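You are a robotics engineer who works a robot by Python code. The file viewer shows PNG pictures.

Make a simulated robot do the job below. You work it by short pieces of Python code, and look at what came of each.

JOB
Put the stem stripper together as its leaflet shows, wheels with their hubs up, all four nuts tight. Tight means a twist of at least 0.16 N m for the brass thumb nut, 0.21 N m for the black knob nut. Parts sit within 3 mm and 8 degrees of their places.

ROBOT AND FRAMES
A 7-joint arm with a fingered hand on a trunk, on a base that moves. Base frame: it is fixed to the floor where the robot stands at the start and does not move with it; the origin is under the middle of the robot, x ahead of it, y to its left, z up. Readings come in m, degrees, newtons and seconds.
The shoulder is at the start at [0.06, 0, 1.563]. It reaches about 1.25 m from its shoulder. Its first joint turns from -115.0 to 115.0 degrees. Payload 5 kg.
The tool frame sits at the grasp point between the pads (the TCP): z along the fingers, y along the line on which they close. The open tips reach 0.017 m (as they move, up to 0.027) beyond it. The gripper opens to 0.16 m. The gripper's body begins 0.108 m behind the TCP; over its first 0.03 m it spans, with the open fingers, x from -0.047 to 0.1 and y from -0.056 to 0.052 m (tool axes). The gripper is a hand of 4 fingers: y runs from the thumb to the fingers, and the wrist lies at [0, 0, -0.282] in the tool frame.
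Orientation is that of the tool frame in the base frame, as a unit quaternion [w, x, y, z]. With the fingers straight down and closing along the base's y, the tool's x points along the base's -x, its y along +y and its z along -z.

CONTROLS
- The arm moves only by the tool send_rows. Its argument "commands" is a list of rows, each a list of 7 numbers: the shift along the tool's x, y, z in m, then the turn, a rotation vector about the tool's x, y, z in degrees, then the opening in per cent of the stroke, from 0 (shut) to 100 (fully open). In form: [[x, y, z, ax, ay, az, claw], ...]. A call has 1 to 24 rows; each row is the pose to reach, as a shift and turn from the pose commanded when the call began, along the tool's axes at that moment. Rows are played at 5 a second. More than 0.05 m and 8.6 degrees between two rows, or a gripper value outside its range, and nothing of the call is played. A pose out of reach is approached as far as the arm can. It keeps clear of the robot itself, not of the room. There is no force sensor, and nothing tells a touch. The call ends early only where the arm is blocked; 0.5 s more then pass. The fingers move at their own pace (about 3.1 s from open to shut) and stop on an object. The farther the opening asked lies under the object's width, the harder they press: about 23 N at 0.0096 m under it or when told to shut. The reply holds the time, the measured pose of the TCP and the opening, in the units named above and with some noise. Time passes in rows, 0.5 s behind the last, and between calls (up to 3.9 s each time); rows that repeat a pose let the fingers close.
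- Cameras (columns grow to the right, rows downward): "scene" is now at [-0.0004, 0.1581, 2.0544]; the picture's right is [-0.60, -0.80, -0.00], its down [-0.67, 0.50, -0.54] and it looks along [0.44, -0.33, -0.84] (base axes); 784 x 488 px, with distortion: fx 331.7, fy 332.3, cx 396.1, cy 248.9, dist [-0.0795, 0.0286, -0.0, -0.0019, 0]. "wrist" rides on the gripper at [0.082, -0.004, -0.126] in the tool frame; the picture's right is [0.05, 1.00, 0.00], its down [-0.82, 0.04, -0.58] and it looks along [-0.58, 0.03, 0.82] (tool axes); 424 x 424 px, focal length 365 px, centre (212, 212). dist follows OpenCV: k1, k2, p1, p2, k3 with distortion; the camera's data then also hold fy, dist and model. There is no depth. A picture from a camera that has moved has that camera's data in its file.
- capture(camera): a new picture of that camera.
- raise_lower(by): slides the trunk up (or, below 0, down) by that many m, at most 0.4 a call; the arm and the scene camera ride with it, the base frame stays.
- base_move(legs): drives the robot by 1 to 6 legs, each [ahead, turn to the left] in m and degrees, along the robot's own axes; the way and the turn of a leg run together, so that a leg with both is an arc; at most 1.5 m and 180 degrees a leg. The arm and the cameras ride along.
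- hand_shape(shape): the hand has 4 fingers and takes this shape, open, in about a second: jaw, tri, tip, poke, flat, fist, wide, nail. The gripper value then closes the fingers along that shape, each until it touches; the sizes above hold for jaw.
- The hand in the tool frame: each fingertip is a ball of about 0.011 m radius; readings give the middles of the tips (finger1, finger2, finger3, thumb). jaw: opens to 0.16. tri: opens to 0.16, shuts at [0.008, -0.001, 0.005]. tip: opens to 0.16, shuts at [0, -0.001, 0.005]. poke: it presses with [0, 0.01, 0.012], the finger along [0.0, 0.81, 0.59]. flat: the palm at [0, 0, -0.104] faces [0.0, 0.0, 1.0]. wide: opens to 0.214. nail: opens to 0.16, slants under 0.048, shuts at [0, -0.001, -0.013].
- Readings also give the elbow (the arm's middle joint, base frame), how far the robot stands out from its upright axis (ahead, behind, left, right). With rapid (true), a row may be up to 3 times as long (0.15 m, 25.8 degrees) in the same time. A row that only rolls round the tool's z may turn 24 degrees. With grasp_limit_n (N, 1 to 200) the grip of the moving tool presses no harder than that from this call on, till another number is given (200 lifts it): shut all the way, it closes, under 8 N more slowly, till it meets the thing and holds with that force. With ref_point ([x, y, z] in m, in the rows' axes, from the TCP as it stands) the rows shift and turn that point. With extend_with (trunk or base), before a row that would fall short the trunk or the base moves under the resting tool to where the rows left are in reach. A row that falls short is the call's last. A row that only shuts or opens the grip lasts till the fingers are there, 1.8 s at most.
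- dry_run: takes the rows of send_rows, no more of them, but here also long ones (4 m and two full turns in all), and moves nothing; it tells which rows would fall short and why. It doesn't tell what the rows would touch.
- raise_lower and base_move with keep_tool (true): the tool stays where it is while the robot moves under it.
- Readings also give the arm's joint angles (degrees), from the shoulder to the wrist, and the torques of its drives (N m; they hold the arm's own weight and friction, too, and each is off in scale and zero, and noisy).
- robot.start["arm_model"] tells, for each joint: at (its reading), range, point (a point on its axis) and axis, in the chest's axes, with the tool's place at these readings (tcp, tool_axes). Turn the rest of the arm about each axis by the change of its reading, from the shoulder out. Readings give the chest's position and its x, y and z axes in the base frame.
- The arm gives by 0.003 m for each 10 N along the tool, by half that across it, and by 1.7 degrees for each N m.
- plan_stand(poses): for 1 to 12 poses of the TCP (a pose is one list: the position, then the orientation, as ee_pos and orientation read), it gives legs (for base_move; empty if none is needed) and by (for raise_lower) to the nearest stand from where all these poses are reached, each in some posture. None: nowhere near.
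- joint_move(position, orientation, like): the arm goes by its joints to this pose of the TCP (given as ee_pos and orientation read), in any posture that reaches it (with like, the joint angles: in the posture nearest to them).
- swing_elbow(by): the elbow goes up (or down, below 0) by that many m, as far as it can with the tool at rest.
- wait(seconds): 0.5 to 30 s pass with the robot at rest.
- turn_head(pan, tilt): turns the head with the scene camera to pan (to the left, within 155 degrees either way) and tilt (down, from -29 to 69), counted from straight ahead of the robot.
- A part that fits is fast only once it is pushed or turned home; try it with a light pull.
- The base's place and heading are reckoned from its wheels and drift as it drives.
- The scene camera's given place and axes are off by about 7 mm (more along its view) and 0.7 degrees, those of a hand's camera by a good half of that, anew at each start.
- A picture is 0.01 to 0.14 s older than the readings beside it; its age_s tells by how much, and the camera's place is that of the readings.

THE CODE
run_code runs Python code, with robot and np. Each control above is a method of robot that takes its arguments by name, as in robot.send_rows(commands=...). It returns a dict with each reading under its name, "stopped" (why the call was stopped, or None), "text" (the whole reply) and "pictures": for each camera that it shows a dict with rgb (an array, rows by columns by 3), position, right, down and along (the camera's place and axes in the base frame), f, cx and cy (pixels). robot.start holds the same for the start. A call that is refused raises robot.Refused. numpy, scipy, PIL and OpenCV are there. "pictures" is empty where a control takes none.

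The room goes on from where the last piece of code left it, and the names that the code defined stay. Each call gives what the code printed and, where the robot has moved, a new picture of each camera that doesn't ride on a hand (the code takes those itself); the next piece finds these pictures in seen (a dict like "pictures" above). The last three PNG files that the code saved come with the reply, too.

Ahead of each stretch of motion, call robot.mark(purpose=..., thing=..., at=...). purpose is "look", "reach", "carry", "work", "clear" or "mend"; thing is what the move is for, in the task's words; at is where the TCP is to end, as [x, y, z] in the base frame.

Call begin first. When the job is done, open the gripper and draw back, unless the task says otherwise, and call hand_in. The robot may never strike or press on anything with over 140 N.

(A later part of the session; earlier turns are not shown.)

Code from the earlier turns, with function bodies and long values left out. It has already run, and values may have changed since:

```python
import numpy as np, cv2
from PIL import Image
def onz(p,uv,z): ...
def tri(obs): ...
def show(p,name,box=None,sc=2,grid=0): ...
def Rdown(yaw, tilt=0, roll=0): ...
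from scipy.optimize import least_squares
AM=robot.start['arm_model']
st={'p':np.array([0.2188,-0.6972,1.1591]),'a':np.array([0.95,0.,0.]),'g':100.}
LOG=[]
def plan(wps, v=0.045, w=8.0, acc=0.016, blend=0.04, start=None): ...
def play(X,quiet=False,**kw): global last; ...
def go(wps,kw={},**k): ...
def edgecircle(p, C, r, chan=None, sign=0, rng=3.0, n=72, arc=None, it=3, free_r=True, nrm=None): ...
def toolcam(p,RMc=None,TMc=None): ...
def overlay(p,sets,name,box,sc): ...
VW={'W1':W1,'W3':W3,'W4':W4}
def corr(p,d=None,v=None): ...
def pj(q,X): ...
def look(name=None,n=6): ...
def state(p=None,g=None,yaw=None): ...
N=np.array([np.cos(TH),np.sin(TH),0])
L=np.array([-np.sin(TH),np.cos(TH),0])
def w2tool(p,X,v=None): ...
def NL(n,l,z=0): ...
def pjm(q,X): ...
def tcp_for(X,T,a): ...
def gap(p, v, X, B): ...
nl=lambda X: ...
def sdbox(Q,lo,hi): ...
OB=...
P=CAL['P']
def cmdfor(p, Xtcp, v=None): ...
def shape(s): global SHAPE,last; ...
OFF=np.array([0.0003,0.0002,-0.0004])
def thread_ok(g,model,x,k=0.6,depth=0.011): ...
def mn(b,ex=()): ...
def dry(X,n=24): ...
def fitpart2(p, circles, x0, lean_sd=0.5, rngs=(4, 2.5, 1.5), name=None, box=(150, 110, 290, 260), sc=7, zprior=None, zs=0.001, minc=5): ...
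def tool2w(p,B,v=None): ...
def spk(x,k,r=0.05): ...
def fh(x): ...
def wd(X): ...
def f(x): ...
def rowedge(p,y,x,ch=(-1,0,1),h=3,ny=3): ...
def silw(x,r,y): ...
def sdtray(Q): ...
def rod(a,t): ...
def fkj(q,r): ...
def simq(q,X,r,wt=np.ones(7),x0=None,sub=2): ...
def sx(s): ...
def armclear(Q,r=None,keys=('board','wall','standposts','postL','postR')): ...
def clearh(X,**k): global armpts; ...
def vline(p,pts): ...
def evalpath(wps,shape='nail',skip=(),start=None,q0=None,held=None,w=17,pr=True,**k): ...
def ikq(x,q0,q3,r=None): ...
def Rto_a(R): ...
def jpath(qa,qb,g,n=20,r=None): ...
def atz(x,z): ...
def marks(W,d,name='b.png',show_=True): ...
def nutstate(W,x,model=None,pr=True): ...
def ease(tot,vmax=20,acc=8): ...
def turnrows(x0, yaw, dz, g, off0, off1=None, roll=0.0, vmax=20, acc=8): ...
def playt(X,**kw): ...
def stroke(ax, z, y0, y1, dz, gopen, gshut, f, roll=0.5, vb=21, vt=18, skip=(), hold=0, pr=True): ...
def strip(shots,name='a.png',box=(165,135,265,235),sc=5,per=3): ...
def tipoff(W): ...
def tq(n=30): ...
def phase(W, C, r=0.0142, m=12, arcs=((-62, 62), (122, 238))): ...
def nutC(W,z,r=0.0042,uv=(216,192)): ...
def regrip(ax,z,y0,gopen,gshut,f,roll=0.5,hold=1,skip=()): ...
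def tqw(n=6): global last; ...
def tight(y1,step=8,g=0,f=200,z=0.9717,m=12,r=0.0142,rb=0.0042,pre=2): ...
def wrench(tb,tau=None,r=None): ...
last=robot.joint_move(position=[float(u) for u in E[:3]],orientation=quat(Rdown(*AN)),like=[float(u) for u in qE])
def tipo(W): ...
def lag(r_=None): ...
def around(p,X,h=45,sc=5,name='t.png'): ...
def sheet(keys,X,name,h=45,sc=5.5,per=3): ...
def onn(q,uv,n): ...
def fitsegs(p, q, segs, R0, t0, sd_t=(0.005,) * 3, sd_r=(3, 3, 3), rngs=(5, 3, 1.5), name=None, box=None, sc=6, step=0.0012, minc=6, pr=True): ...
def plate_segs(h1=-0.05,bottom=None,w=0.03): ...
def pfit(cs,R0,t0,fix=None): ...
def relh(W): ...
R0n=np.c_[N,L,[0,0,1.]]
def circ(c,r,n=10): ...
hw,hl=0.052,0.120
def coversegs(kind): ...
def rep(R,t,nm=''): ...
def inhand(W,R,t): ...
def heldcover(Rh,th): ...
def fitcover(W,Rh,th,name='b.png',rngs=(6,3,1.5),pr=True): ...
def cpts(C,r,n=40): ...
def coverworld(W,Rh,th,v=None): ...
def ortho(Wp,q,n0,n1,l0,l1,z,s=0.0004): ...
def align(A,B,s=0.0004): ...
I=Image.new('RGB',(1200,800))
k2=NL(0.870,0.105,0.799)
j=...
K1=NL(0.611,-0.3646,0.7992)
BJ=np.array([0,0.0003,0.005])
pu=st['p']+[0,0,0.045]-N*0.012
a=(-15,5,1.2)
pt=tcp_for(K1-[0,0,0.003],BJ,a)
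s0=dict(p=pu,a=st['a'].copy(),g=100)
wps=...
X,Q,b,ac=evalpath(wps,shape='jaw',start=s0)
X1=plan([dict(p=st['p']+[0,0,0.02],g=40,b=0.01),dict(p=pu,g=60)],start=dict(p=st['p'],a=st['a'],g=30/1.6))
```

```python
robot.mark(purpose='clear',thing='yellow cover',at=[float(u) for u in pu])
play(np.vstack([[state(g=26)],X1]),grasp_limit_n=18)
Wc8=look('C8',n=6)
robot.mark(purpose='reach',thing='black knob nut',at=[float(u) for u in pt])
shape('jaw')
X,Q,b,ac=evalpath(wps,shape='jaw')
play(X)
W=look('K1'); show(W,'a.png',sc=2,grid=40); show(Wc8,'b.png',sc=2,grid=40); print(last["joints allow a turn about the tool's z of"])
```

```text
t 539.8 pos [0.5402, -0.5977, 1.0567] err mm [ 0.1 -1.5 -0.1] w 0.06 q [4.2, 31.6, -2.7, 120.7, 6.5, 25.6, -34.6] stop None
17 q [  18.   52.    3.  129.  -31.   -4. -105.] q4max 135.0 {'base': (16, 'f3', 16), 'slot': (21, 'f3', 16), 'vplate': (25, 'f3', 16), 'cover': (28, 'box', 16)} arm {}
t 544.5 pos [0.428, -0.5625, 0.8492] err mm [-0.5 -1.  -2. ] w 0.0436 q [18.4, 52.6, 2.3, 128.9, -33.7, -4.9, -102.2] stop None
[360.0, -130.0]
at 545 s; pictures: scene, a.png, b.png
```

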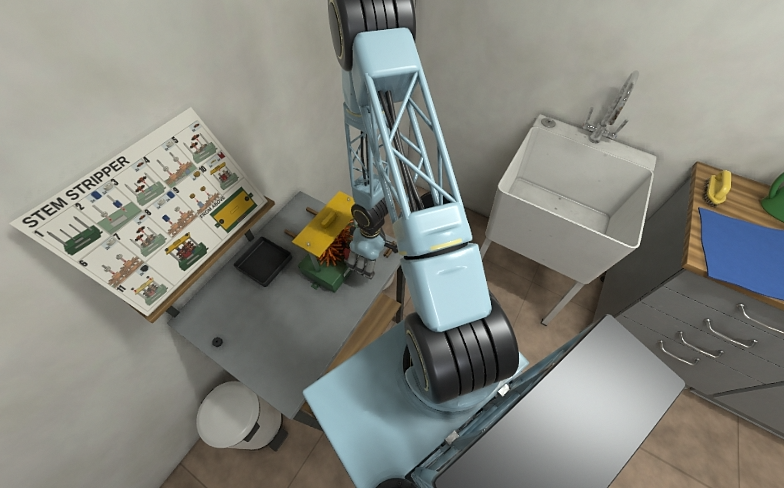

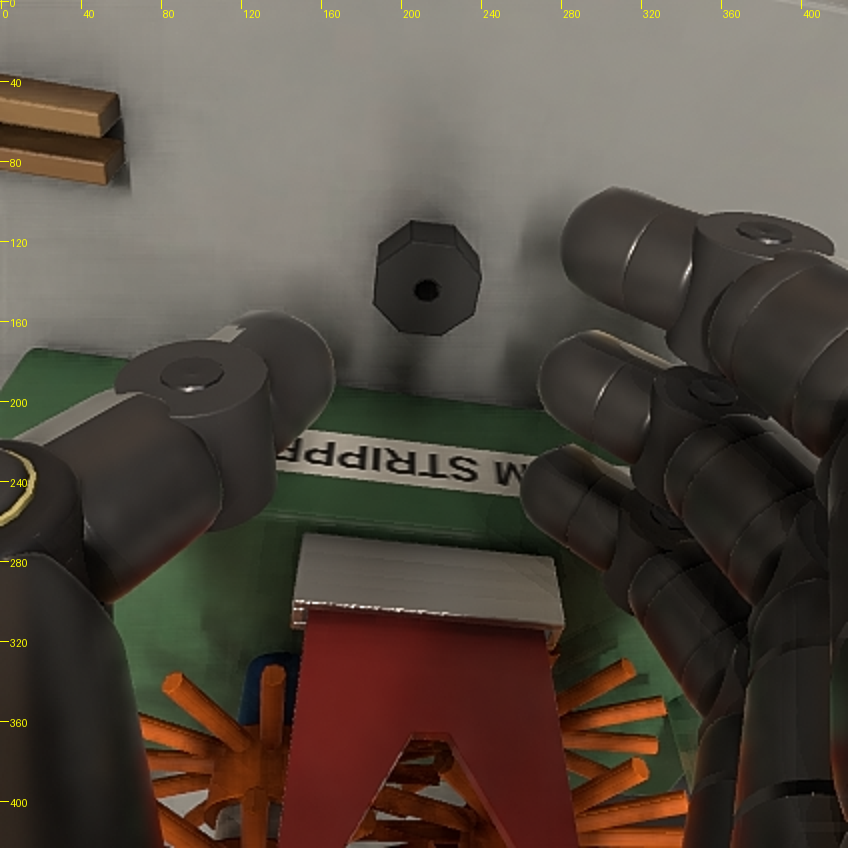

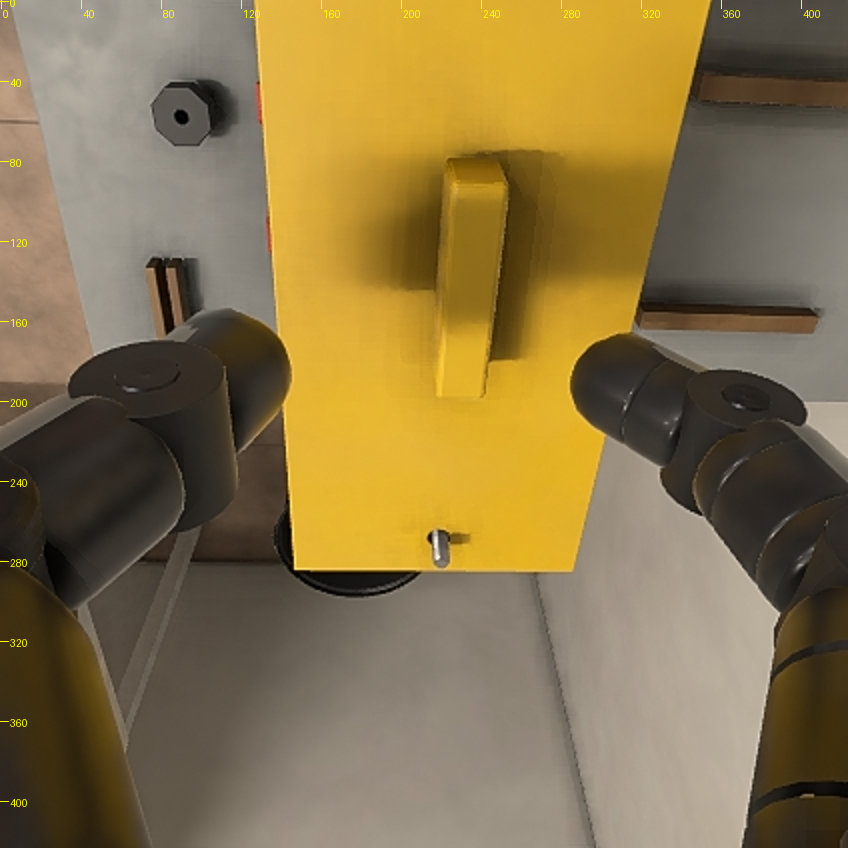

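```python
W=VW['K1']; q=corr(W)
e=edgecircle(q,onz(q,(212.5,144.5),0.7992),0.0035,sign=1,rng=2); print(nl(e['C']),e['r'],e['res']); ph=phase(W,e['C'],r=0.0149,m=8,arcs=((-180,180),)); print(ph)
K1m=tri([(corr(VW[k]),edgecircle(corr(VW[k]),P['knob1'],0.0035,sign=1,rng=3)['uv']) for k in ('V8','V9','C8','C5')]+[(q,e['uv'])]); print(K1m if not hasattr(K1m,'shape') else nl(K1m))
def octa(C,r,ph): t=np.radians(ph+45*np.arange(9)); return np.array(C)+r*np.c_[np.cos(t),np.sin(t),0*t]
W2_=dict(W); W2_['rgb']=(255*(W['rgb']/255)**0.55).astype(np.uint8)
overlay(W2_,[(pjm(q,octa(e['C'],0.015,ph[0])),(0,255,0)),(pjm(q,octa(e['C']-[0,0,0.012],0.015,ph[0])),(255,0,0)),(pjm(q,octa(e['C']-[0,0,0.015],0.015,ph[0])),(0,0,255))],'a.png',(175,100,255,180),11)
```

```text
n 0.6098 l -0.3658 z 0.7992 0.0032301260138767186 0.10341719900228531
(np.float64(3.3), np.float64(14.9), np.float64(-7.26))
(array([ 0.434 , -0.5635,  0.7979]), [0.0005693944022254177, 0.0007768172442260261, 0.00030466972487069085, 0.0006855496321173077, 0.0006983179666752229])
at 545 s; pictures: a.png
```

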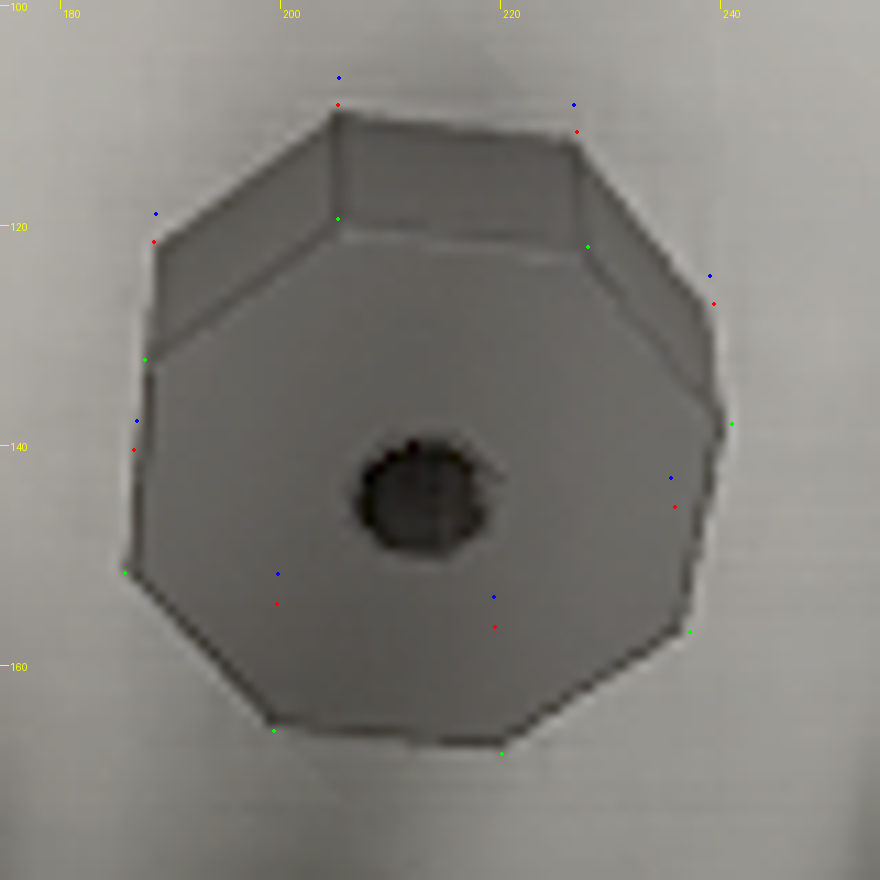

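```python
W=VW['K1']; Ck=onz(q,e['uv'],0.7985); print(nl(Ck))
a=(-17,4,1.2); Xt=tcp_for(Ck-[0,0,0.0022],BJ,a); pc=cmdfor(W,Xt); print(nl(Xt),nl(pc))
X,Q,b,ac=evalpath([dict(p=pc+[0,0,0.02]-N*0.001,yaw=a[0],tilt=a[1],b=0.01),dict(p=pc,g=40,v=0.010)],shape='jaw',skip=('knob1',)); print(Q[:,5].round())
robot.mark(purpose='reach',thing='black knob nut',at=[float(u) for u in pc])
xc=X[-1].copy(); xc[6]=19/1.6
play(np.vstack([X,[xc]*5]),grasp_limit_n=8)
W=look('K2'); W2_=dict(W); W2_['rgb']=(255*(W['rgb']/255)**0.6).astype(np.uint8); show(W2_,'a.png',box=(130,110,310,270),sc=5,grid=20); print(last['fingertips'],last['joint torques'])
```

```text
n 0.6102 l -0.3657 z 0.7985
n 0.6099 l -0.3661 z 0.8013 n 0.6100 l -0.3662 z 0.8023
4 q [  16.   59.    0.  125.  -32.   -7. -101.] q4max 128.0 {'table': (3, 'f1', 3), 'base': (8, 'f3', 3), 'slot': (18, 'f3', 1), 'stackR': (25, 'box', 3), 'vhold': (29, 'th', 3), 'vplate': (15, 'palm', 3), 'cover': (25, 'box', 1)} arm {}
[-5. -6. -6. -7.]
t 547.4 pos [0.432, -0.5658, 0.8026] err mm [-1.  -1.3  0.3] w 0.0235 q [15.9, 58.7, 0.6, 125.2, -25.7, -6.9, -106.8] stop None
[[0.0302, 0.0183, 0.005], [0.0005, 0.0245, 0.0068], [-0.0297, 0.0182, 0.0055], [0.0001, -0.0231, 0.0035]] [-0.73, -35.1, 0.73, -1.88, -0.1, -0.22, 0.02]
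at 547 s; pictures: scene, a.png
```

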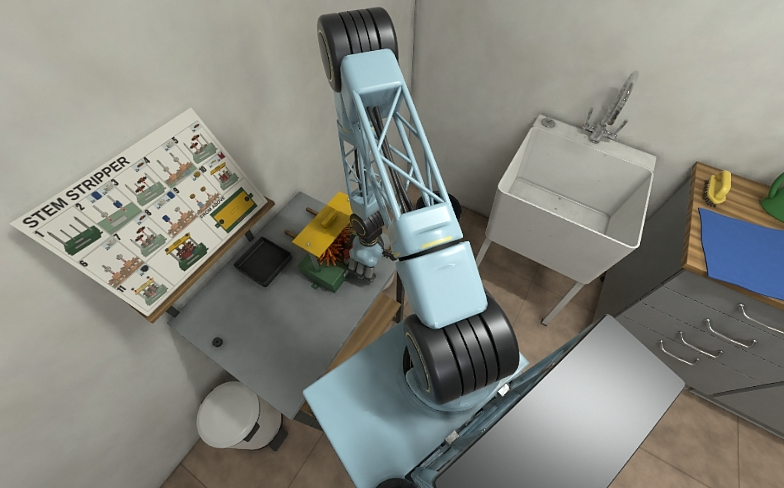

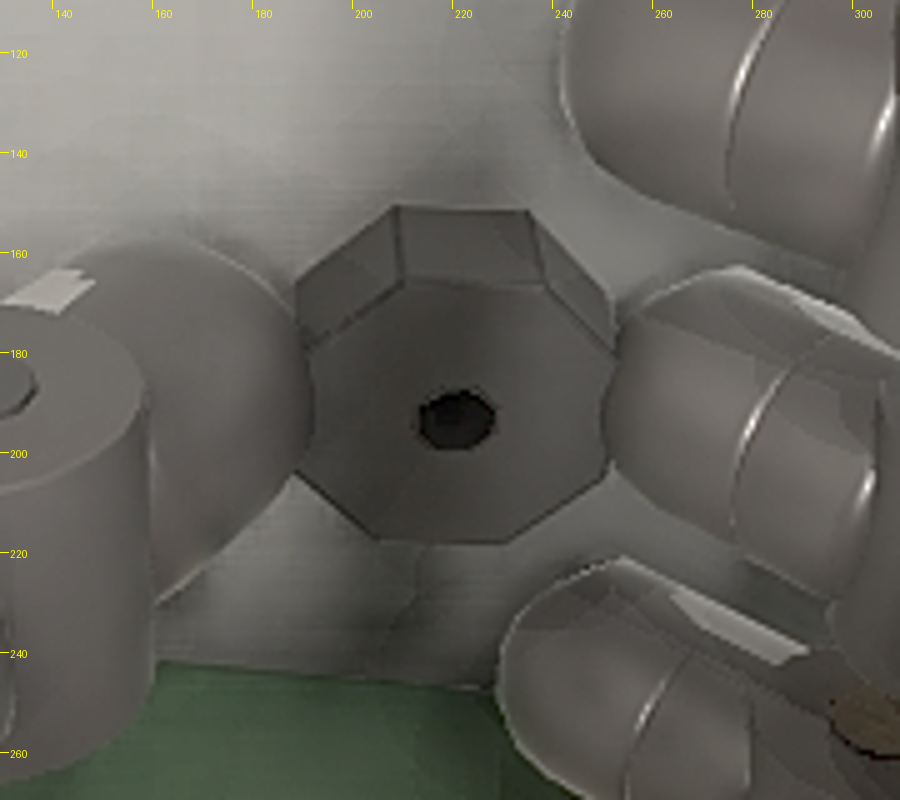

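```python
def gam(W,g=0.6): W2_=dict(W); W2_['rgb']=(255*(W['rgb']/255)**g).astype(np.uint8); return W2_
KR=0.0149
def knobsegs(Rk,t,cam,sides=True):
    # edges that the camera sees and the pads do not hide; object z is the knob's axis (up)
    V=octa([0,0,0],KR,22.5); S=[]; c=Rk.T@(cam-t); yv=Rk.T@np.array([0,1.,0])
    for i in range(8):
        a_,b_=V[i],V[i+1]; m=(a_+b_)/2; n_=m/np.linalg.norm(m); a2,b2=a_+(b_-a_)*0.12,b_+(a_-b_)*0.12
        if abs(n_@yv)<0.88:
            S.append((a2,b2))
            if sides and n_@(c-m)/np.linalg.norm(c-m)>0.2: S.append((a2-[0,0,0.012],b2-[0,0,0.012]))
        na=a_/np.linalg.norm(a_)
        if sides and na@c/np.linalg.norm(c[:2])>0.8: S.append((a_-[0,0,0.001],a_-[0,0,0.011]))
    return S+circ((0,0,0),0.00335,8)
def fitknob(W,Rk,t,name='a.png',rngs=(4,2.5,1.5),sd_t=(0.003,0.003,0.003),pr=True):
    tcq=corr(toolcam(W)); R,t=fitsegs(gam(W),tcq,knobsegs(Rk,t,tcq['position']),Rk,t,sd_t=sd_t,sd_r=(4,4,10),rngs=rngs,name=name,box=(170,135,270,235),sc=8,step=0.0006,minc=3,pr=pr)
    if pr: print('top in hand',(t*1000).round(2),'axis',np.degrees(R[:2,2]).round(2),'world tilt',np.degrees(W['st']['R']@R[:,2])[:2].round(2),'spin',np.degrees(np.arctan2(R[1,0],R[0,0])).round(1))
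    return R,t
W=VW['K2']; q=corr(W); Ck2=onz(q,(220.5,193),0.7985); t0=w2tool(W,Ck2); print(t0)
up=st['R'].T@[0,0,1.]; ex=np.array([1.,0,0]); ex=ex-up*(ex@up); ex/=np.linalg.norm(ex); Rk0=np.c_[ex,np.cross(up,ex),up]
Rk,tk=fitknob(W,Rk0,t0)
```

```text
[-0.0019  0.0015  0.0047]
moved mm [ 0.09 -0.17  0.62] deg [ 3.19  0.26 -3.  ] med px 0.21 187 / 190
top in hand [-1.87  1.65  4.06] axis [-3.82  4.39] world tilt [0.77 3.1 ] spin 3.1
at 547 s; pictures: a.png
```

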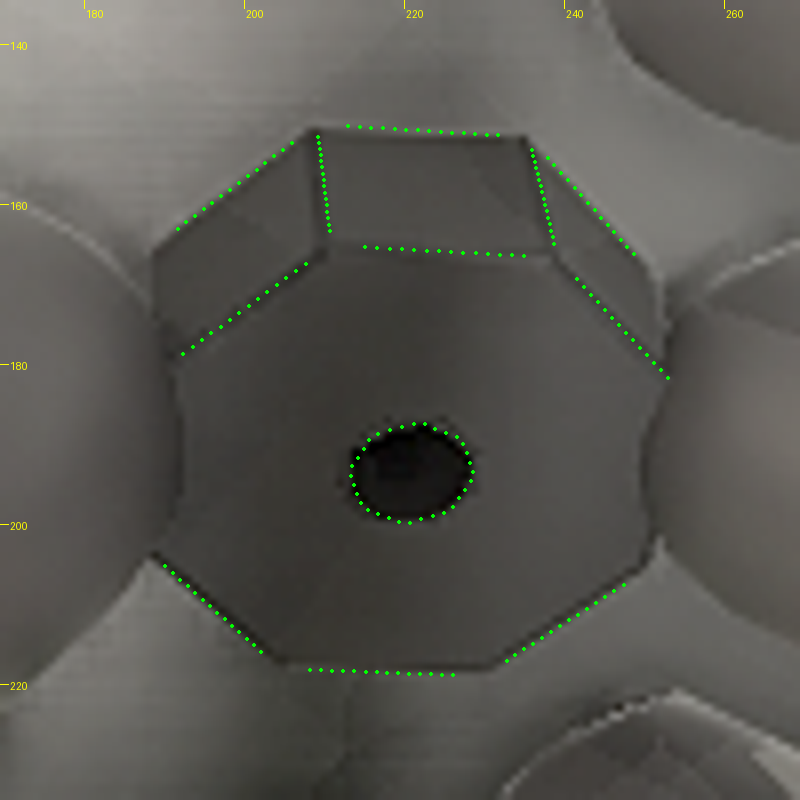

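```python
OB.pop('knob1',None)
def heldknob(Rk,t): 
    pts=np.vstack([octa([0,0,z],r-0.002,22.5)[:8] for z,r in((-0.002,0.015),(-0.010,0.015),(-0.016,0.009))]); return np.c_[pts@Rk.T+t,np.full(len(pts),0.002)]
HELD=heldknob(Rk,tk)
robot.mark(purpose='carry',thing='black knob nut',at=[float(u) for u in np.r_[P['postR'][:2],1.02]])
X,Q,b,ac=evalpath([dict(p=st['p']+[0,0,0.03]-N*0.004,v=0.012,roll=2.5)],shape='jaw',held=HELD,acc=0.008)
play(X,grasp_limit_n=8)
W=look('K3'); Rk,tk=fitknob(W,Rk,tk); print(last['fingertips'])
```

```text
4 q [  20.   55.    4.  127.  -27.   -4. -107.] q4max 127.0 {'table': (2, 'held', 0), 'base': (8, 'f3', 0), 'slot': (18, 'f3', 0), 'stackR': (26, 'box', 0), 'vplate': (16, 'palm', 0), 'cover': (26, 'box', 3)} arm {}
t 548.7 pos [0.4285, -0.5647, 0.8321] err mm [-0.8 -1.7 -0.2] w 0.0233 q [19.6, 55.1, 3.7, 126.7, -27.4, -3.2, -106.8] stop None
moved mm [-0.04  0.05 -0.1 ] deg [-0.4   0.04 -0.18] med px 0.2 176 / 190
top in hand [-1.9   1.59  4.15] axis [-3.75  3.99] world tilt [0.21 1.5 ] spin 3.3
[[0.0302, 0.0183, 0.005], [0.0005, 0.0245, 0.0068], [-0.0297, 0.0182, 0.0055], [0.0001, -0.0231, 0.0035]]
at 549 s; pictures: scene, a.png
```

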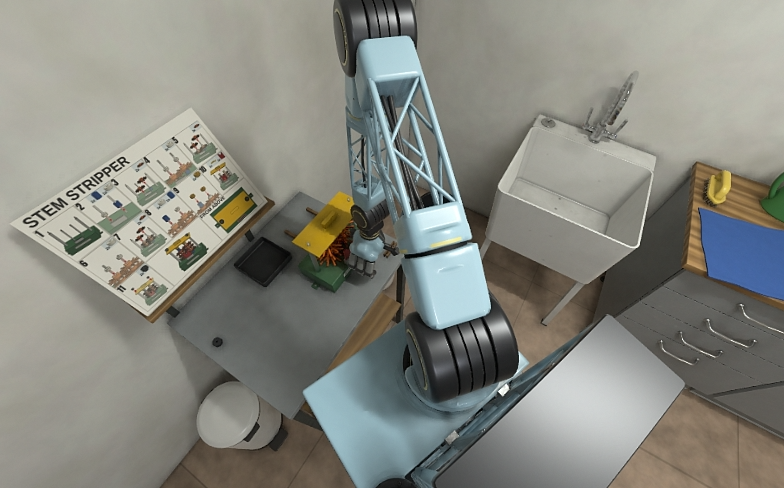

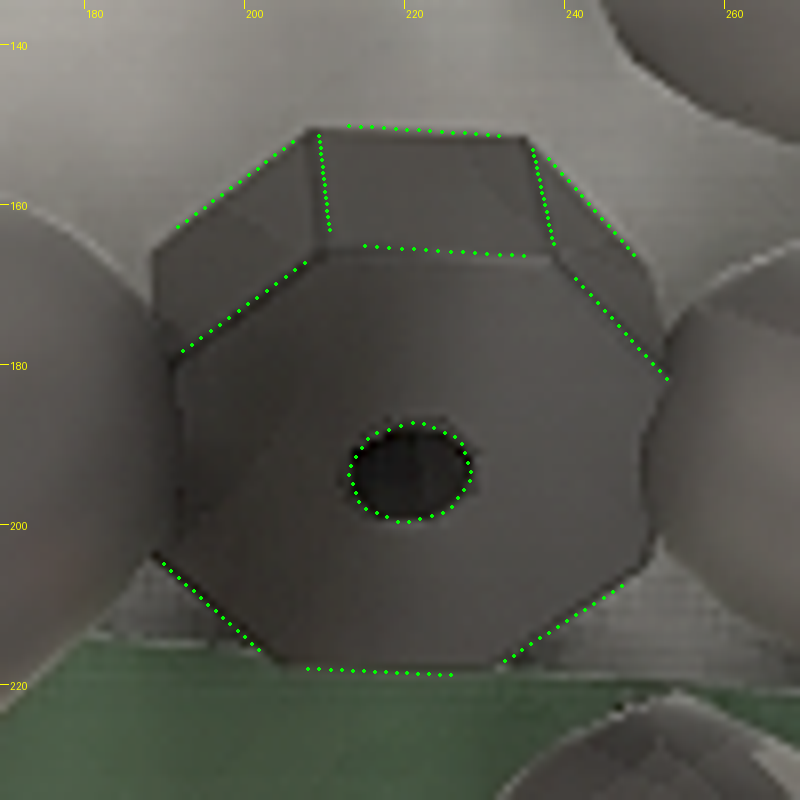

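```python
print(AM['range'])
def levelfor(Rk,yaw):
    s=least_squares(lambda x:(Rdown(yaw,*x)@Rk[:,2])[:2],[0.,0.]); return (yaw,*s.x)
a=levelfor(Rk,20); print(a)
pl=tcp_for(np.r_[P['postR'][:2],1.052],tk,a)-OFF
wps=[dict(p=NL(0.596,-0.375,0.95),yaw=-12,b=0.03),dict(p=NL(0.615,-0.40,1.062),yaw=-3,b=0.04),dict(p=pl+[0,0,0.008]-N*0.02+L*0.01,yaw=17,b=0.015),dict(p=pl,yaw=a[0],tilt=a[1],roll=a[2])]
X,Q,b,ac=evalpath(wps,shape='jaw',held=HELD,v=0.04,acc=0.012); print(Q[:,4:].round().T, wd(X).min())
def conerows(x0,yaw,dz,g,off,vmax=20,acc=8):
    ax=x0[:3]+Rdown(*x0[3:6])@off; X=[]
    for u in ease(yaw-x0[3],vmax,acc):
        a_=[x0[3]+(yaw-x0[3])*u,x0[4],x0[5]]; X.append(np.r_[ax+[0,0,dz*u]-Rdown(*a_)@off,a_,g/1.6])
    return np.array(X)
x0=X[-1].copy(); x0[2]-=0.036
XT=conerows(x0,-340,-0.001,19,tk); Q2=simq(Q[-1],XT,last,x0=X[-1]); print(Q2[:,4:].round().T); print(mn(clearh(XT,shape='jaw',skip=('postR',))))
```

```text
[[-112.0, 112.0], [-18.0, 155.0], [-147.0, 147.0], [2.0, 147.0], [-164.0, 164.0], [-115.0, 115.0], [-172.0, 172.0]]
(20, np.float64(3.764339680381384), np.float64(3.9977613861674923))
12 q [  44.   45.   38.  107.  -32.   43. -143.] q4max 131.0 {'base': (12, 'f3', 0), 'slot': (19, 'f3', 0), 'postR': (27, 'held', 11), 'vplate': (22, 'f3', 0), 'cover': (26, 'box', 0)} arm {}
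[[ -28.  -29.  -30.  -30.  -31.  -30.  -28.  -28.  -30.  -31.  -32.  -32.]
 [  -2.   -0.    3.    7.   13.   19.   25.   31.   35.   39.   42.   43.]
 [-107. -108. -109. -110. -113. -118. -123. -129. -135. -139. -142. -143.]] 0.4756085168943835
[[ -32.  -28.  -23.  -17.  -12.   -6.    0.    6.   12.   18.   23.   29.   34.   39.   43.   48.   53.   57.   61.   62.]
 [  39.   35.   31.   28.   25.   23.   22.   23.   24.   27.   31.   35.   39.   43.   47.   50.   53.   55.   56.   57.]
 [-136. -124. -108.  -93.  -77.  -62.  -46.  -31.  -15.    0.   15.   31.   46.   62.   77.   93.  108.  124.  137.  143.]]
cover-th 6
at 549 s; pictures: none, as the robot has not moved
```

```python
play(X,grasp_limit_n=8)
W=look('K4',n=8); show(W,'b.png',sc=2,grid=40); Rk,tk=fitknob(W,Rk,tk); print(pj(corr(W),P['postR']),last["joints allow a turn about the tool's z of"])
```

```text
t 551.6 pos [0.5111, -0.6989, 1.0574] err mm [ 0.  -0.2  1.1] w 0.023 q [44.1, 44.8, 37.9, 106.5, -31.4, 43.5, -143.5] stop None
moved mm [-0.11  0.28  0.12] deg [ 0.91 -0.97  0.33] med px 0.11 185 / 190
top in hand [-2.    1.32  4.02] axis [-4.76  4.85] world tilt [0.66 1.15] spin 3.0
[214.1522 141.7751] [360.0, -50.0]
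at 552 s; pictures: scene, b.png, a.png
```

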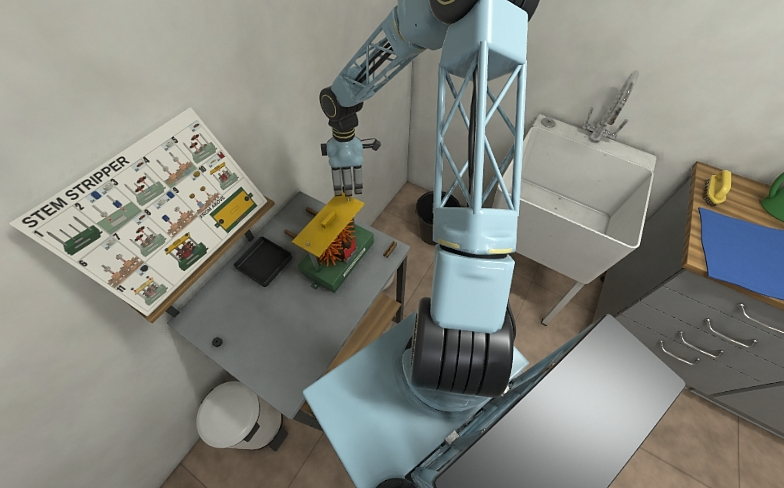

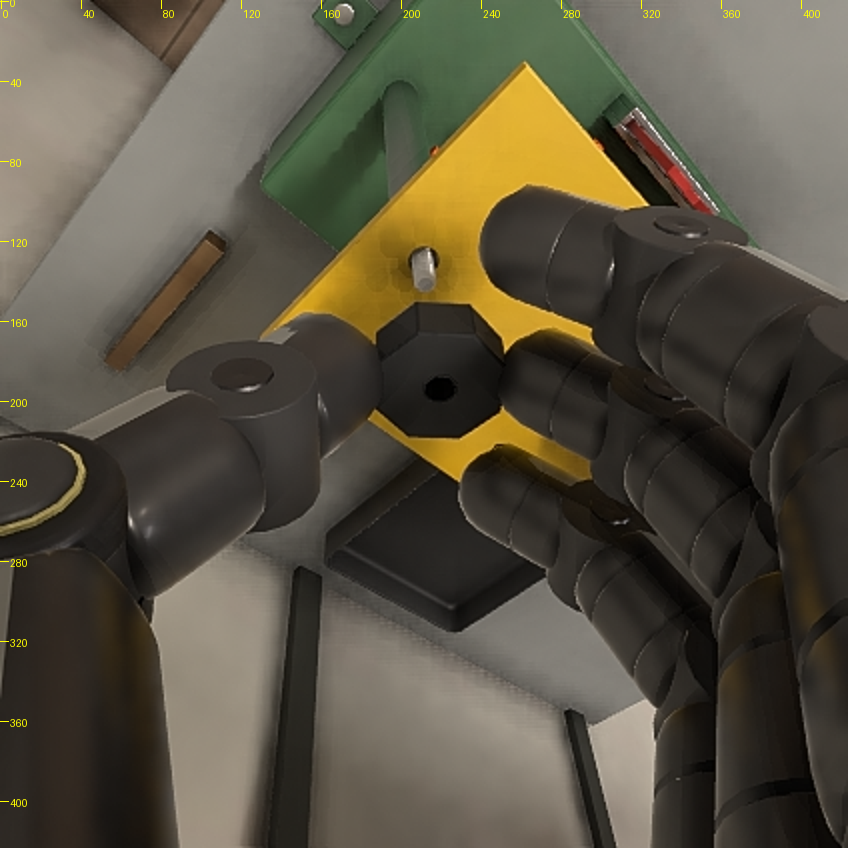

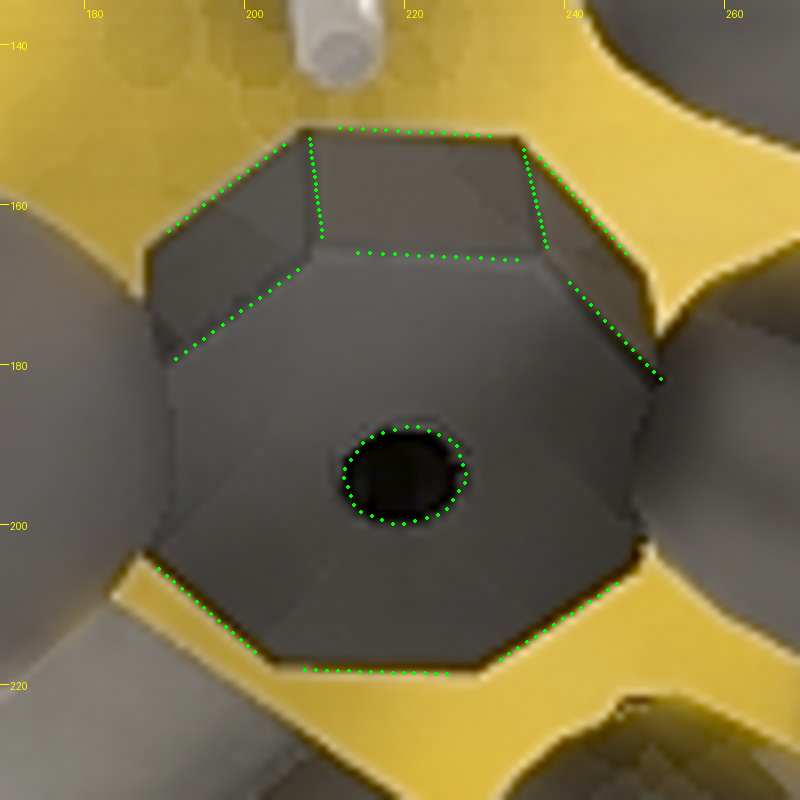

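```python
W8_=VW['C8']; q8=corr(W8_)
Rcv,tcv=fitsegs(W8_,q8,[s for s in coversegs(1) if s[0][1]>-0.095 or abs(s[0][0])>0.01],R0n,NL(0.732,-0.357,0.9943),name='a.png',box=(100,0,380,320),sc=2.8,sd_r=(0.3,0.3,1)); rep(Rcv,tcv)
e8=edgecircle(q8,P['postR'],0.002,sign=0,rng=2,free_r=False); print(nl(e8['C']),nl(P['postR']))
W=VW['K4']; q=corr(W); e4=edgecircle(q,onz(q,(212,141.5),1.008),0.002,sign=0,rng=1.5,free_r=False); print(nl(e4['C']),e4['uv'])
def isyellow(W,uv):
    im=W['rgb'].astype(float); x=np.clip(np.round(uv).astype(int),0,423); c=im[x[:,1],x[:,0]]; return (c[:,0]>1.08*c[:,1])&(c[:,1]>1.5*c[:,2])&(c[:,0]>90)
def visedges(W,Rc_,tc_,step=0.004):
    q=corr(W); S=[]; Cn=np.array([[-hw,-hl,0],[hw,-hl,0],[hw,hl,0],[-hw,hl,0]])
    for i in range(4):
        a_,b_=Cn[i],Cn[(i+1)%4]; Ln=np.linalg.norm(b_-a_); d=(b_-a_)/Ln; nin=np.cross([0,0,1],d)
        camo=Rc_.T@(q['position']-tc_); dz=np.array([0,0,-0.004]) if (camo-a_)@nin<0 else np.zeros(3)
        for u in np.arange(0.003,Ln-0.003-step,step):
            p_=a_+d*u; T=np.array([p_+d*k*step+nin*m for k in(-0.5,0.5,1.5) for m in(0.002,0.004)])@Rc_.T+tc_
            if ((T-q['position'])@q['along']).min()<0.03: continue
            uv=pjm(q,T)
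            if uv.min()>3 and uv.max()<420 and isyellow(W,uv).all(): S.append((p_+dz,p_+d*step+dz))
    return S
S4=visedges(W,Rcv,tcv); print(len(S4))
R4,t4=fitsegs(W,q,S4,Rcv,tcv,sd_t=(0.002,0.002,0.001),sd_r=(0.15,0.15,0.2),name='b.png',box=(110,10,350,260),sc=3.6); rep(R4,t4)
```

```text
moved mm [0.18 0.78 0.49] deg [ 0.17 -0.11  0.  ] med px 0.1 262 / 266
 centre n 0.7322 l -0.3562 z 0.9948 rot about n,l,z [ 0.17 -0.11  0.  ] holeR n 0.7322 l -0.4592 z 0.9945 holeL n 0.7322 l -0.2532 z 0.9951
n 0.7326 l -0.4585 z 1.0080 n 0.7324 l -0.4593 z 1.0080
n 0.7333 l -0.4599 z 1.0080 [212.1849 142.1835]
33
moved mm [0.03 0.29 0.94] deg [-0.02 -0.03  0.06] med px 0.08 98 / 99
 centre n 0.7322 l -0.3559 z 0.9957 rot about n,l,z [ 0.15 -0.13  0.06] holeR n 0.7323 l -0.4589 z 0.9955 holeL n 0.7321 l -0.2529 z 0.9960
at 552 s; pictures: a.png, b.png
```

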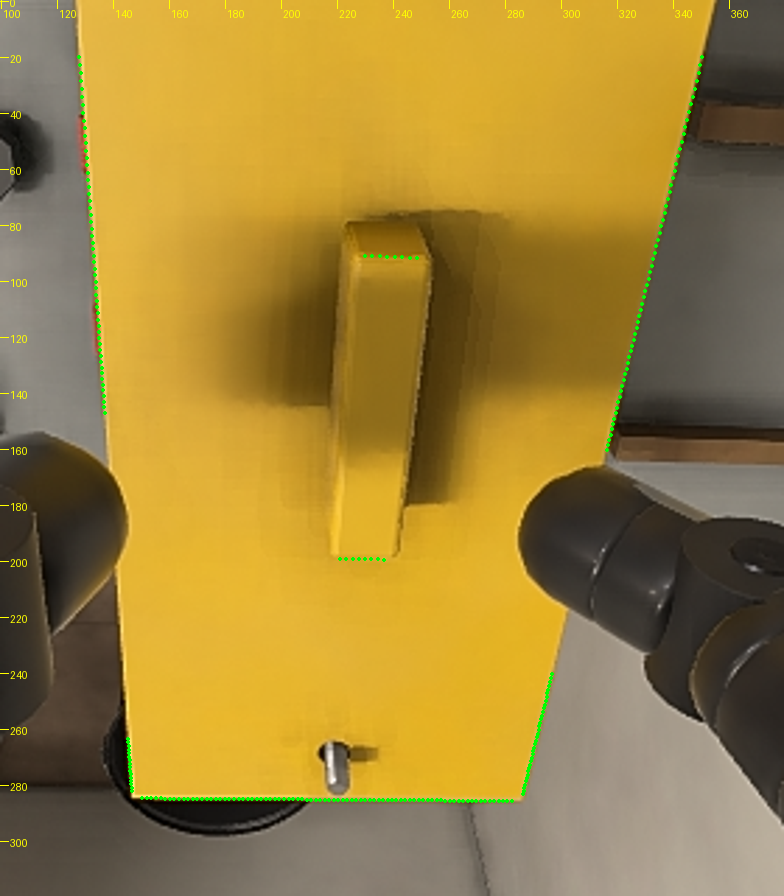

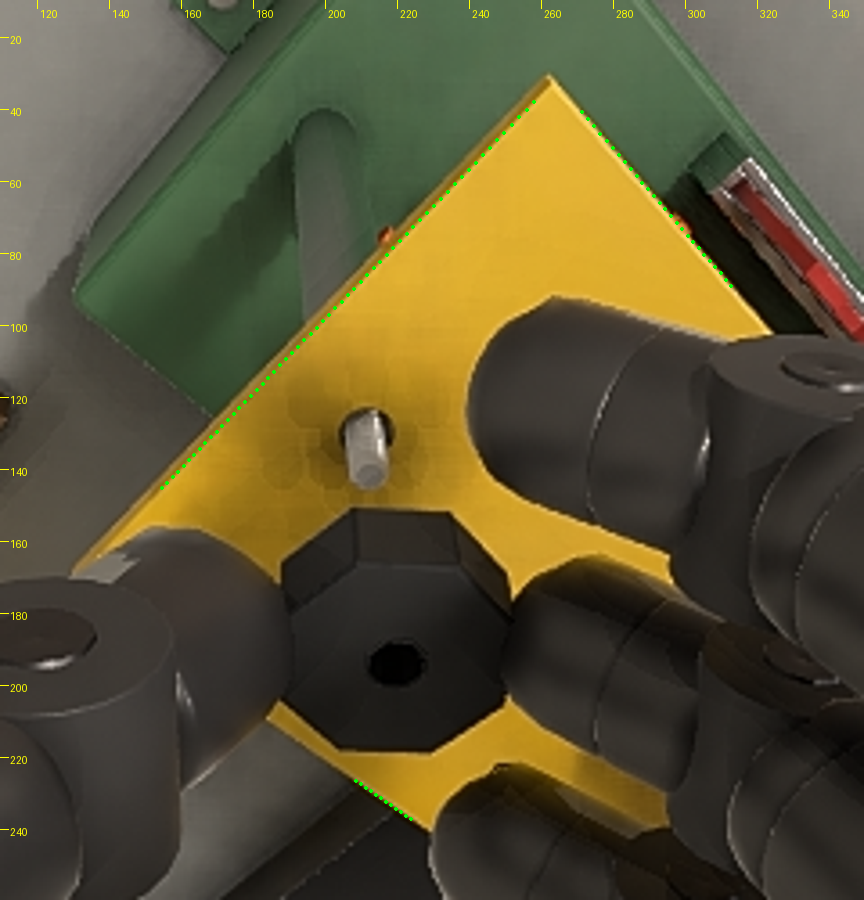

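```python
def visedges(W,Rc_,tc_,step=0.004):
    q=corr(W); S=[]; Cn=np.array([[-hw,-hl,0],[hw,-hl,0],[hw,hl,0],[-hw,hl,0]])
    for i in range(4):
        a_,b_=Cn[i],Cn[(i+1)%4]; Ln=np.linalg.norm(b_-a_); d=(b_-a_)/Ln; nin=np.cross([0,0,1],d)
        for u in np.arange(0.003,Ln-0.003-step,step):
            p_=a_+d*u; T=np.array([p_+d*k*step+nin*m for k in(-0.3,0.5,1.3) for m in(0.002,0.004)])@Rc_.T+tc_
            if ((T-q['position'])@q['along']).min()<0.03: continue
            uv=pjm(q,T)
            if uv.min()>3 and uv.max()<420 and isyellow(W,uv).all(): S.append((p_,p_+d*step))
    return S
W=VW['K4']; q=corr(W); tcv0=tcv-[0,0,0.0005]
S4=visedges(W,Rcv,tcv0); R4,t4=fitsegs(W,q,S4,Rcv,tcv0,sd_t=(0.002,0.002,0.0006),sd_r=(0.15,0.15,0.2),rngs=(4,2,1),name='b.png',box=(110,10,350,260),sc=3.6); rep(R4,t4)
zt=(t4+R4@[0,-0.103,0.0137])[2]; ST4=onz(q,e4['uv'],zt); SRc=R4.T@(ST4-t4); print('stud in cover frame',SRc.round(4),'C8:',(Rcv.T@(onz(q8,e8['uv'],(tcv+Rcv@[0,-0.103,0.0137])[2])-tcv)).round(4))
Rkm=Rk; Bk=tk+Rk@[0,0,-0.018]; print('knob bottom in hand',(Bk*1000).round(2))
g_=gap(W,None,ST4,Bk); print(nl(g_))
```

```text
moved mm [-0.01 -0.84  1.19] deg [-0.06 -0.1   0.02] med px 0.09 94 / 102
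 centre n 0.7322 l -0.3571 z 0.9955 rot about n,l,z [ 0.11 -0.2   0.03] holeR n 0.7322 l -0.4601 z 0.9953 holeL n 0.7321 l -0.2541 z 0.9957
stud in cover frame [ 0.0008 -0.1032  0.0137] C8: [ 0.0004 -0.1021  0.0137]
knob bottom in hand [-0.5  -0.21 21.89]
gap mm [  0.81   0.1  -28.19]
n 0.0007 l 0.0004 z -0.0282
at 552 s; pictures: b.png
```

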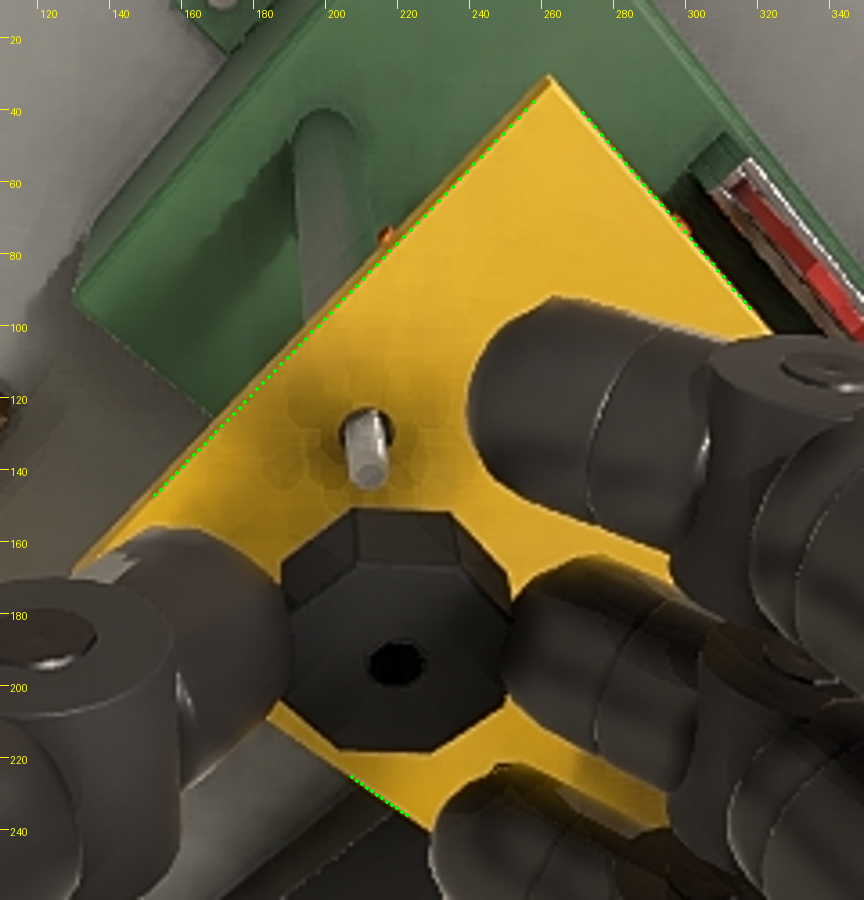

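```python
a=(20,4.3,4.4); Bk=np.array([-0.00057,-0.0001,0.0220])
pc=st['p']+st['R']@Bk+g_+[0,0,0.0022]-Rdown(*a)@Bk
go([dict(p=pc,tilt=a[1],roll=a[2],v=0.012)],kw=dict(grasp_limit_n=8),acc=0.008)
def studgap(W,Sc,Bk,R0_,t0_,name='b.png',pr=True):
    q=corr(W); S=visedges(W,R0_,t0_); R,t=fitsegs(W,q,S,R0_,t0_,sd_t=(0.002,0.002,0.0006),sd_r=(0.15,0.15,0.2),rngs=(4,2,1),name=name,box=(40,10,400,330),sc=2.5,pr=pr)
    if pr: rep(R,t)
    return gap(W,None,t+R@Sc,Bk),R,t
SRc=np.array([0.0007,-0.1030,0.0137])
W=look('K5',n=8); Rk5,tk5=fitknob(W,Rk,tk); g_,R5,t5=studgap(W,SRc,tk5+Rk5@[0,0,-0.018],R4,t4-[0,0,0.0007])
```

```text
t 552.9 pos [0.5124, -0.6995, 1.0306] err mm [ 0.7 -0.7  0.3] w 0.023 q [43.5, 47.1, 36.8, 106.2, -32.4, 41.7, -143.3] stop None
moved mm [-0.17 -0.05 -0.24] deg [-0.07  0.32 -0.09] med px 0.11 188 / 190
top in hand [-2.16  1.34  4.27] axis [-4.44  4.79] world tilt [0.01 0.43] spin 3.1
moved mm [-0.32  0.47 -0.74] deg [-0.    0.06  0.19] med px 0.1 131 / 132
 centre n 0.7318 l -0.3566 z 0.9940 rot about n,l,z [ 0.11 -0.15  0.21] holeR n 0.7322 l -0.4596 z 0.9938 holeL n 0.7315 l -0.2536 z 0.9942
gap mm [-0.57  0.58 -1.53]
at 553 s; pictures: scene, a.png, b.png
```

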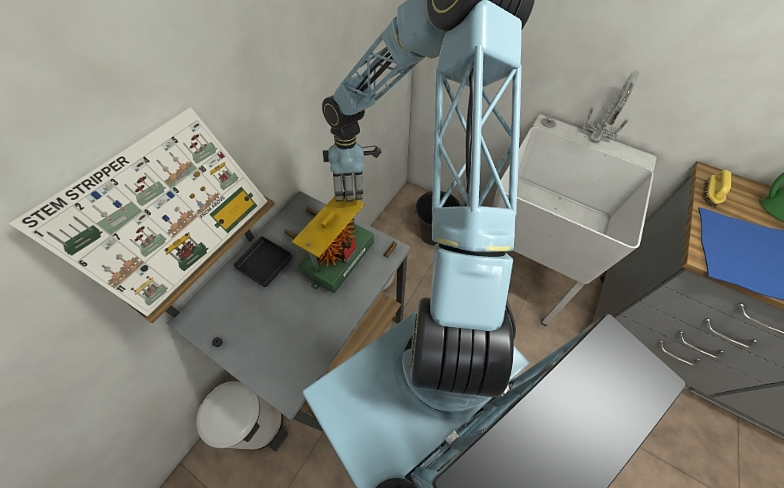

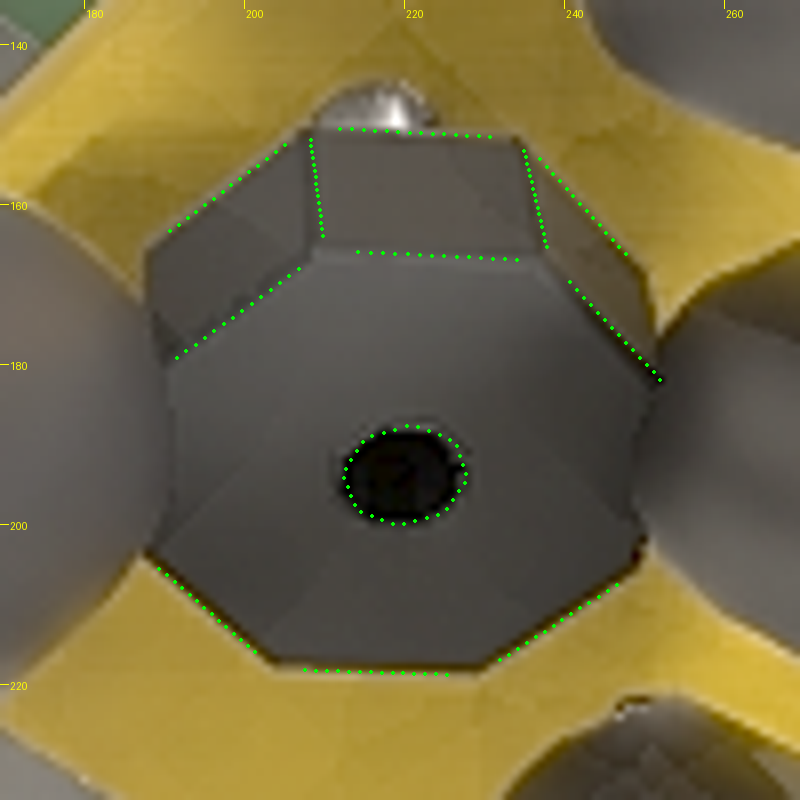

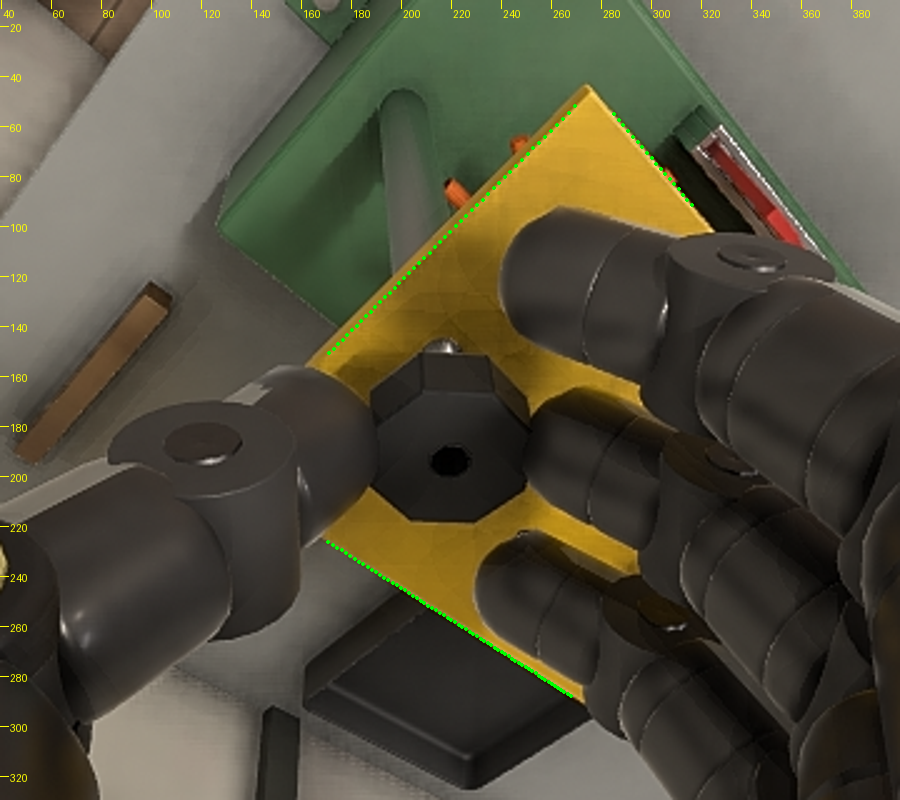

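```python
Rk,tk=Rk5,tk5
p1=st['p']+np.r_[g_[:2]*0.9,0]
play(np.array([state(p=p1-[0,0,d]) for d in(0.0008,0.0025,0.0045,0.0065,0.0075)]),grasp_limit_n=8)
W=look('K6',n=8); Rk6,tk6=fitknob(W,Rk,tk); g_,R6,t6=studgap(W,SRc,tk6+Rk6@[0,0,-0.018],R5,t5,name=None); print(last['fingertips'],last['joint torques'])
```

```text
t 554.3 pos [0.5118, -0.6978, 1.0232] err mm [0.6 0.5 0.4] w 0.023 q [43.2, 47.6, 36.3, 106.5, -32.8, 40.9, -142.9] stop None
moved mm [-0.18  0.37 -0.21] deg [ 0.74 -0.74 -0.2 ] med px 0.19 186 / 190
top in hand [-2.3   0.95  4.47] axis [-5.21  5.49] world tilt [0.51 1.35] spin 3.3
moved mm [-0.08 -0.27  0.33] deg [-0.02 -0.02 -0.05] med px 0.09 119 / 120
 centre n 0.7318 l -0.3569 z 0.9944 rot about n,l,z [ 0.09 -0.17  0.17] holeR n 0.7321 l -0.4599 z 0.9942 holeL n 0.7315 l -0.2539 z 0.9945
gap mm [-0.29 -0.42  6.25]
[[0.0303, 0.017, 0.0049], [0.0002, 0.0225, 0.006], [-0.0297, 0.0182, 0.0055], [0.0001, -0.0224, 0.004]] [-0.05, -35.8, 7.24, -8.49, 0.28, 0.25, 0.08]
at 554 s; pictures: scene, a.png
```

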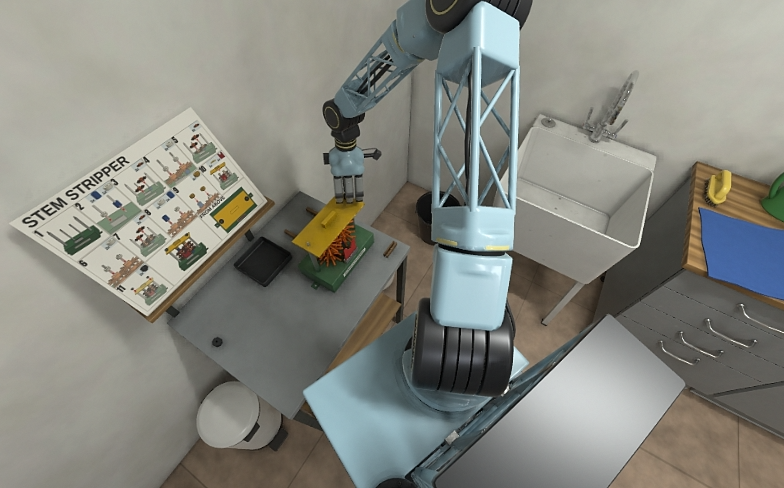

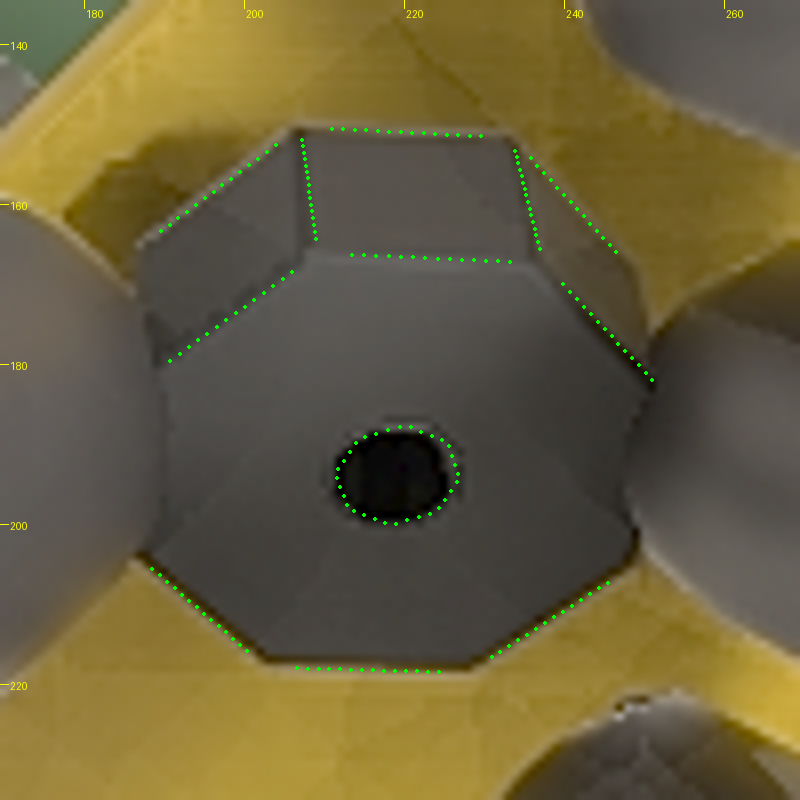

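```python
Rk,tk=Rk6,tk6
p1=st['p']+np.r_[g_[:2]*0.7,0]
play(np.array([state(p=p1-[0,0,d]) for d in(0.0015,0.003,0.0042)]),grasp_limit_n=8)
W=look('K7',n=8); Rk7,tk7=fitknob(W,Rk,tk); g_,R7,t7=studgap(W,SRc,tk7+Rk7@[0,0,-0.018],R6,t6,name=None); print(last['fingertips'],last['joint torques'])
```

```text
t 555.1 pos [0.5114, -0.6986, 1.0191] err mm [0.4 0.  0.5] w 0.023 q [43.1, 47.9, 36.1, 106.4, -33.0, 40.7, -142.9] stop None
moved mm [0.82 0.1  1.15] deg [0.79 0.06 0.02] med px 0.18 168 / 174
top in hand [-1.59  1.    3.25] axis [-5.19  6.28] world tilt [0.22 2.1 ] spin 3.3
moved mm [-0.71 -0.11 -0.01] deg [-0.04 -0.    0.09] med px 0.1 116 / 117
 centre n 0.7311 l -0.3570 z 0.9944 rot about n,l,z [ 0.05 -0.17  0.26] holeR n 0.7315 l -0.4600 z 0.9943 holeL n 0.7306 l -0.2540 z 0.9944
gap mm [0.66 0.85 9.01]
[[0.0303, 0.017, 0.0049], [0.0002, 0.0225, 0.006], [-0.0297, 0.0182, 0.0055], [0.0001, -0.0224, 0.004]] [-1.32, -35.62, 7.7, -9.49, 0.05, 0.03, -0.19]
at 555 s; pictures: scene, a.png
```

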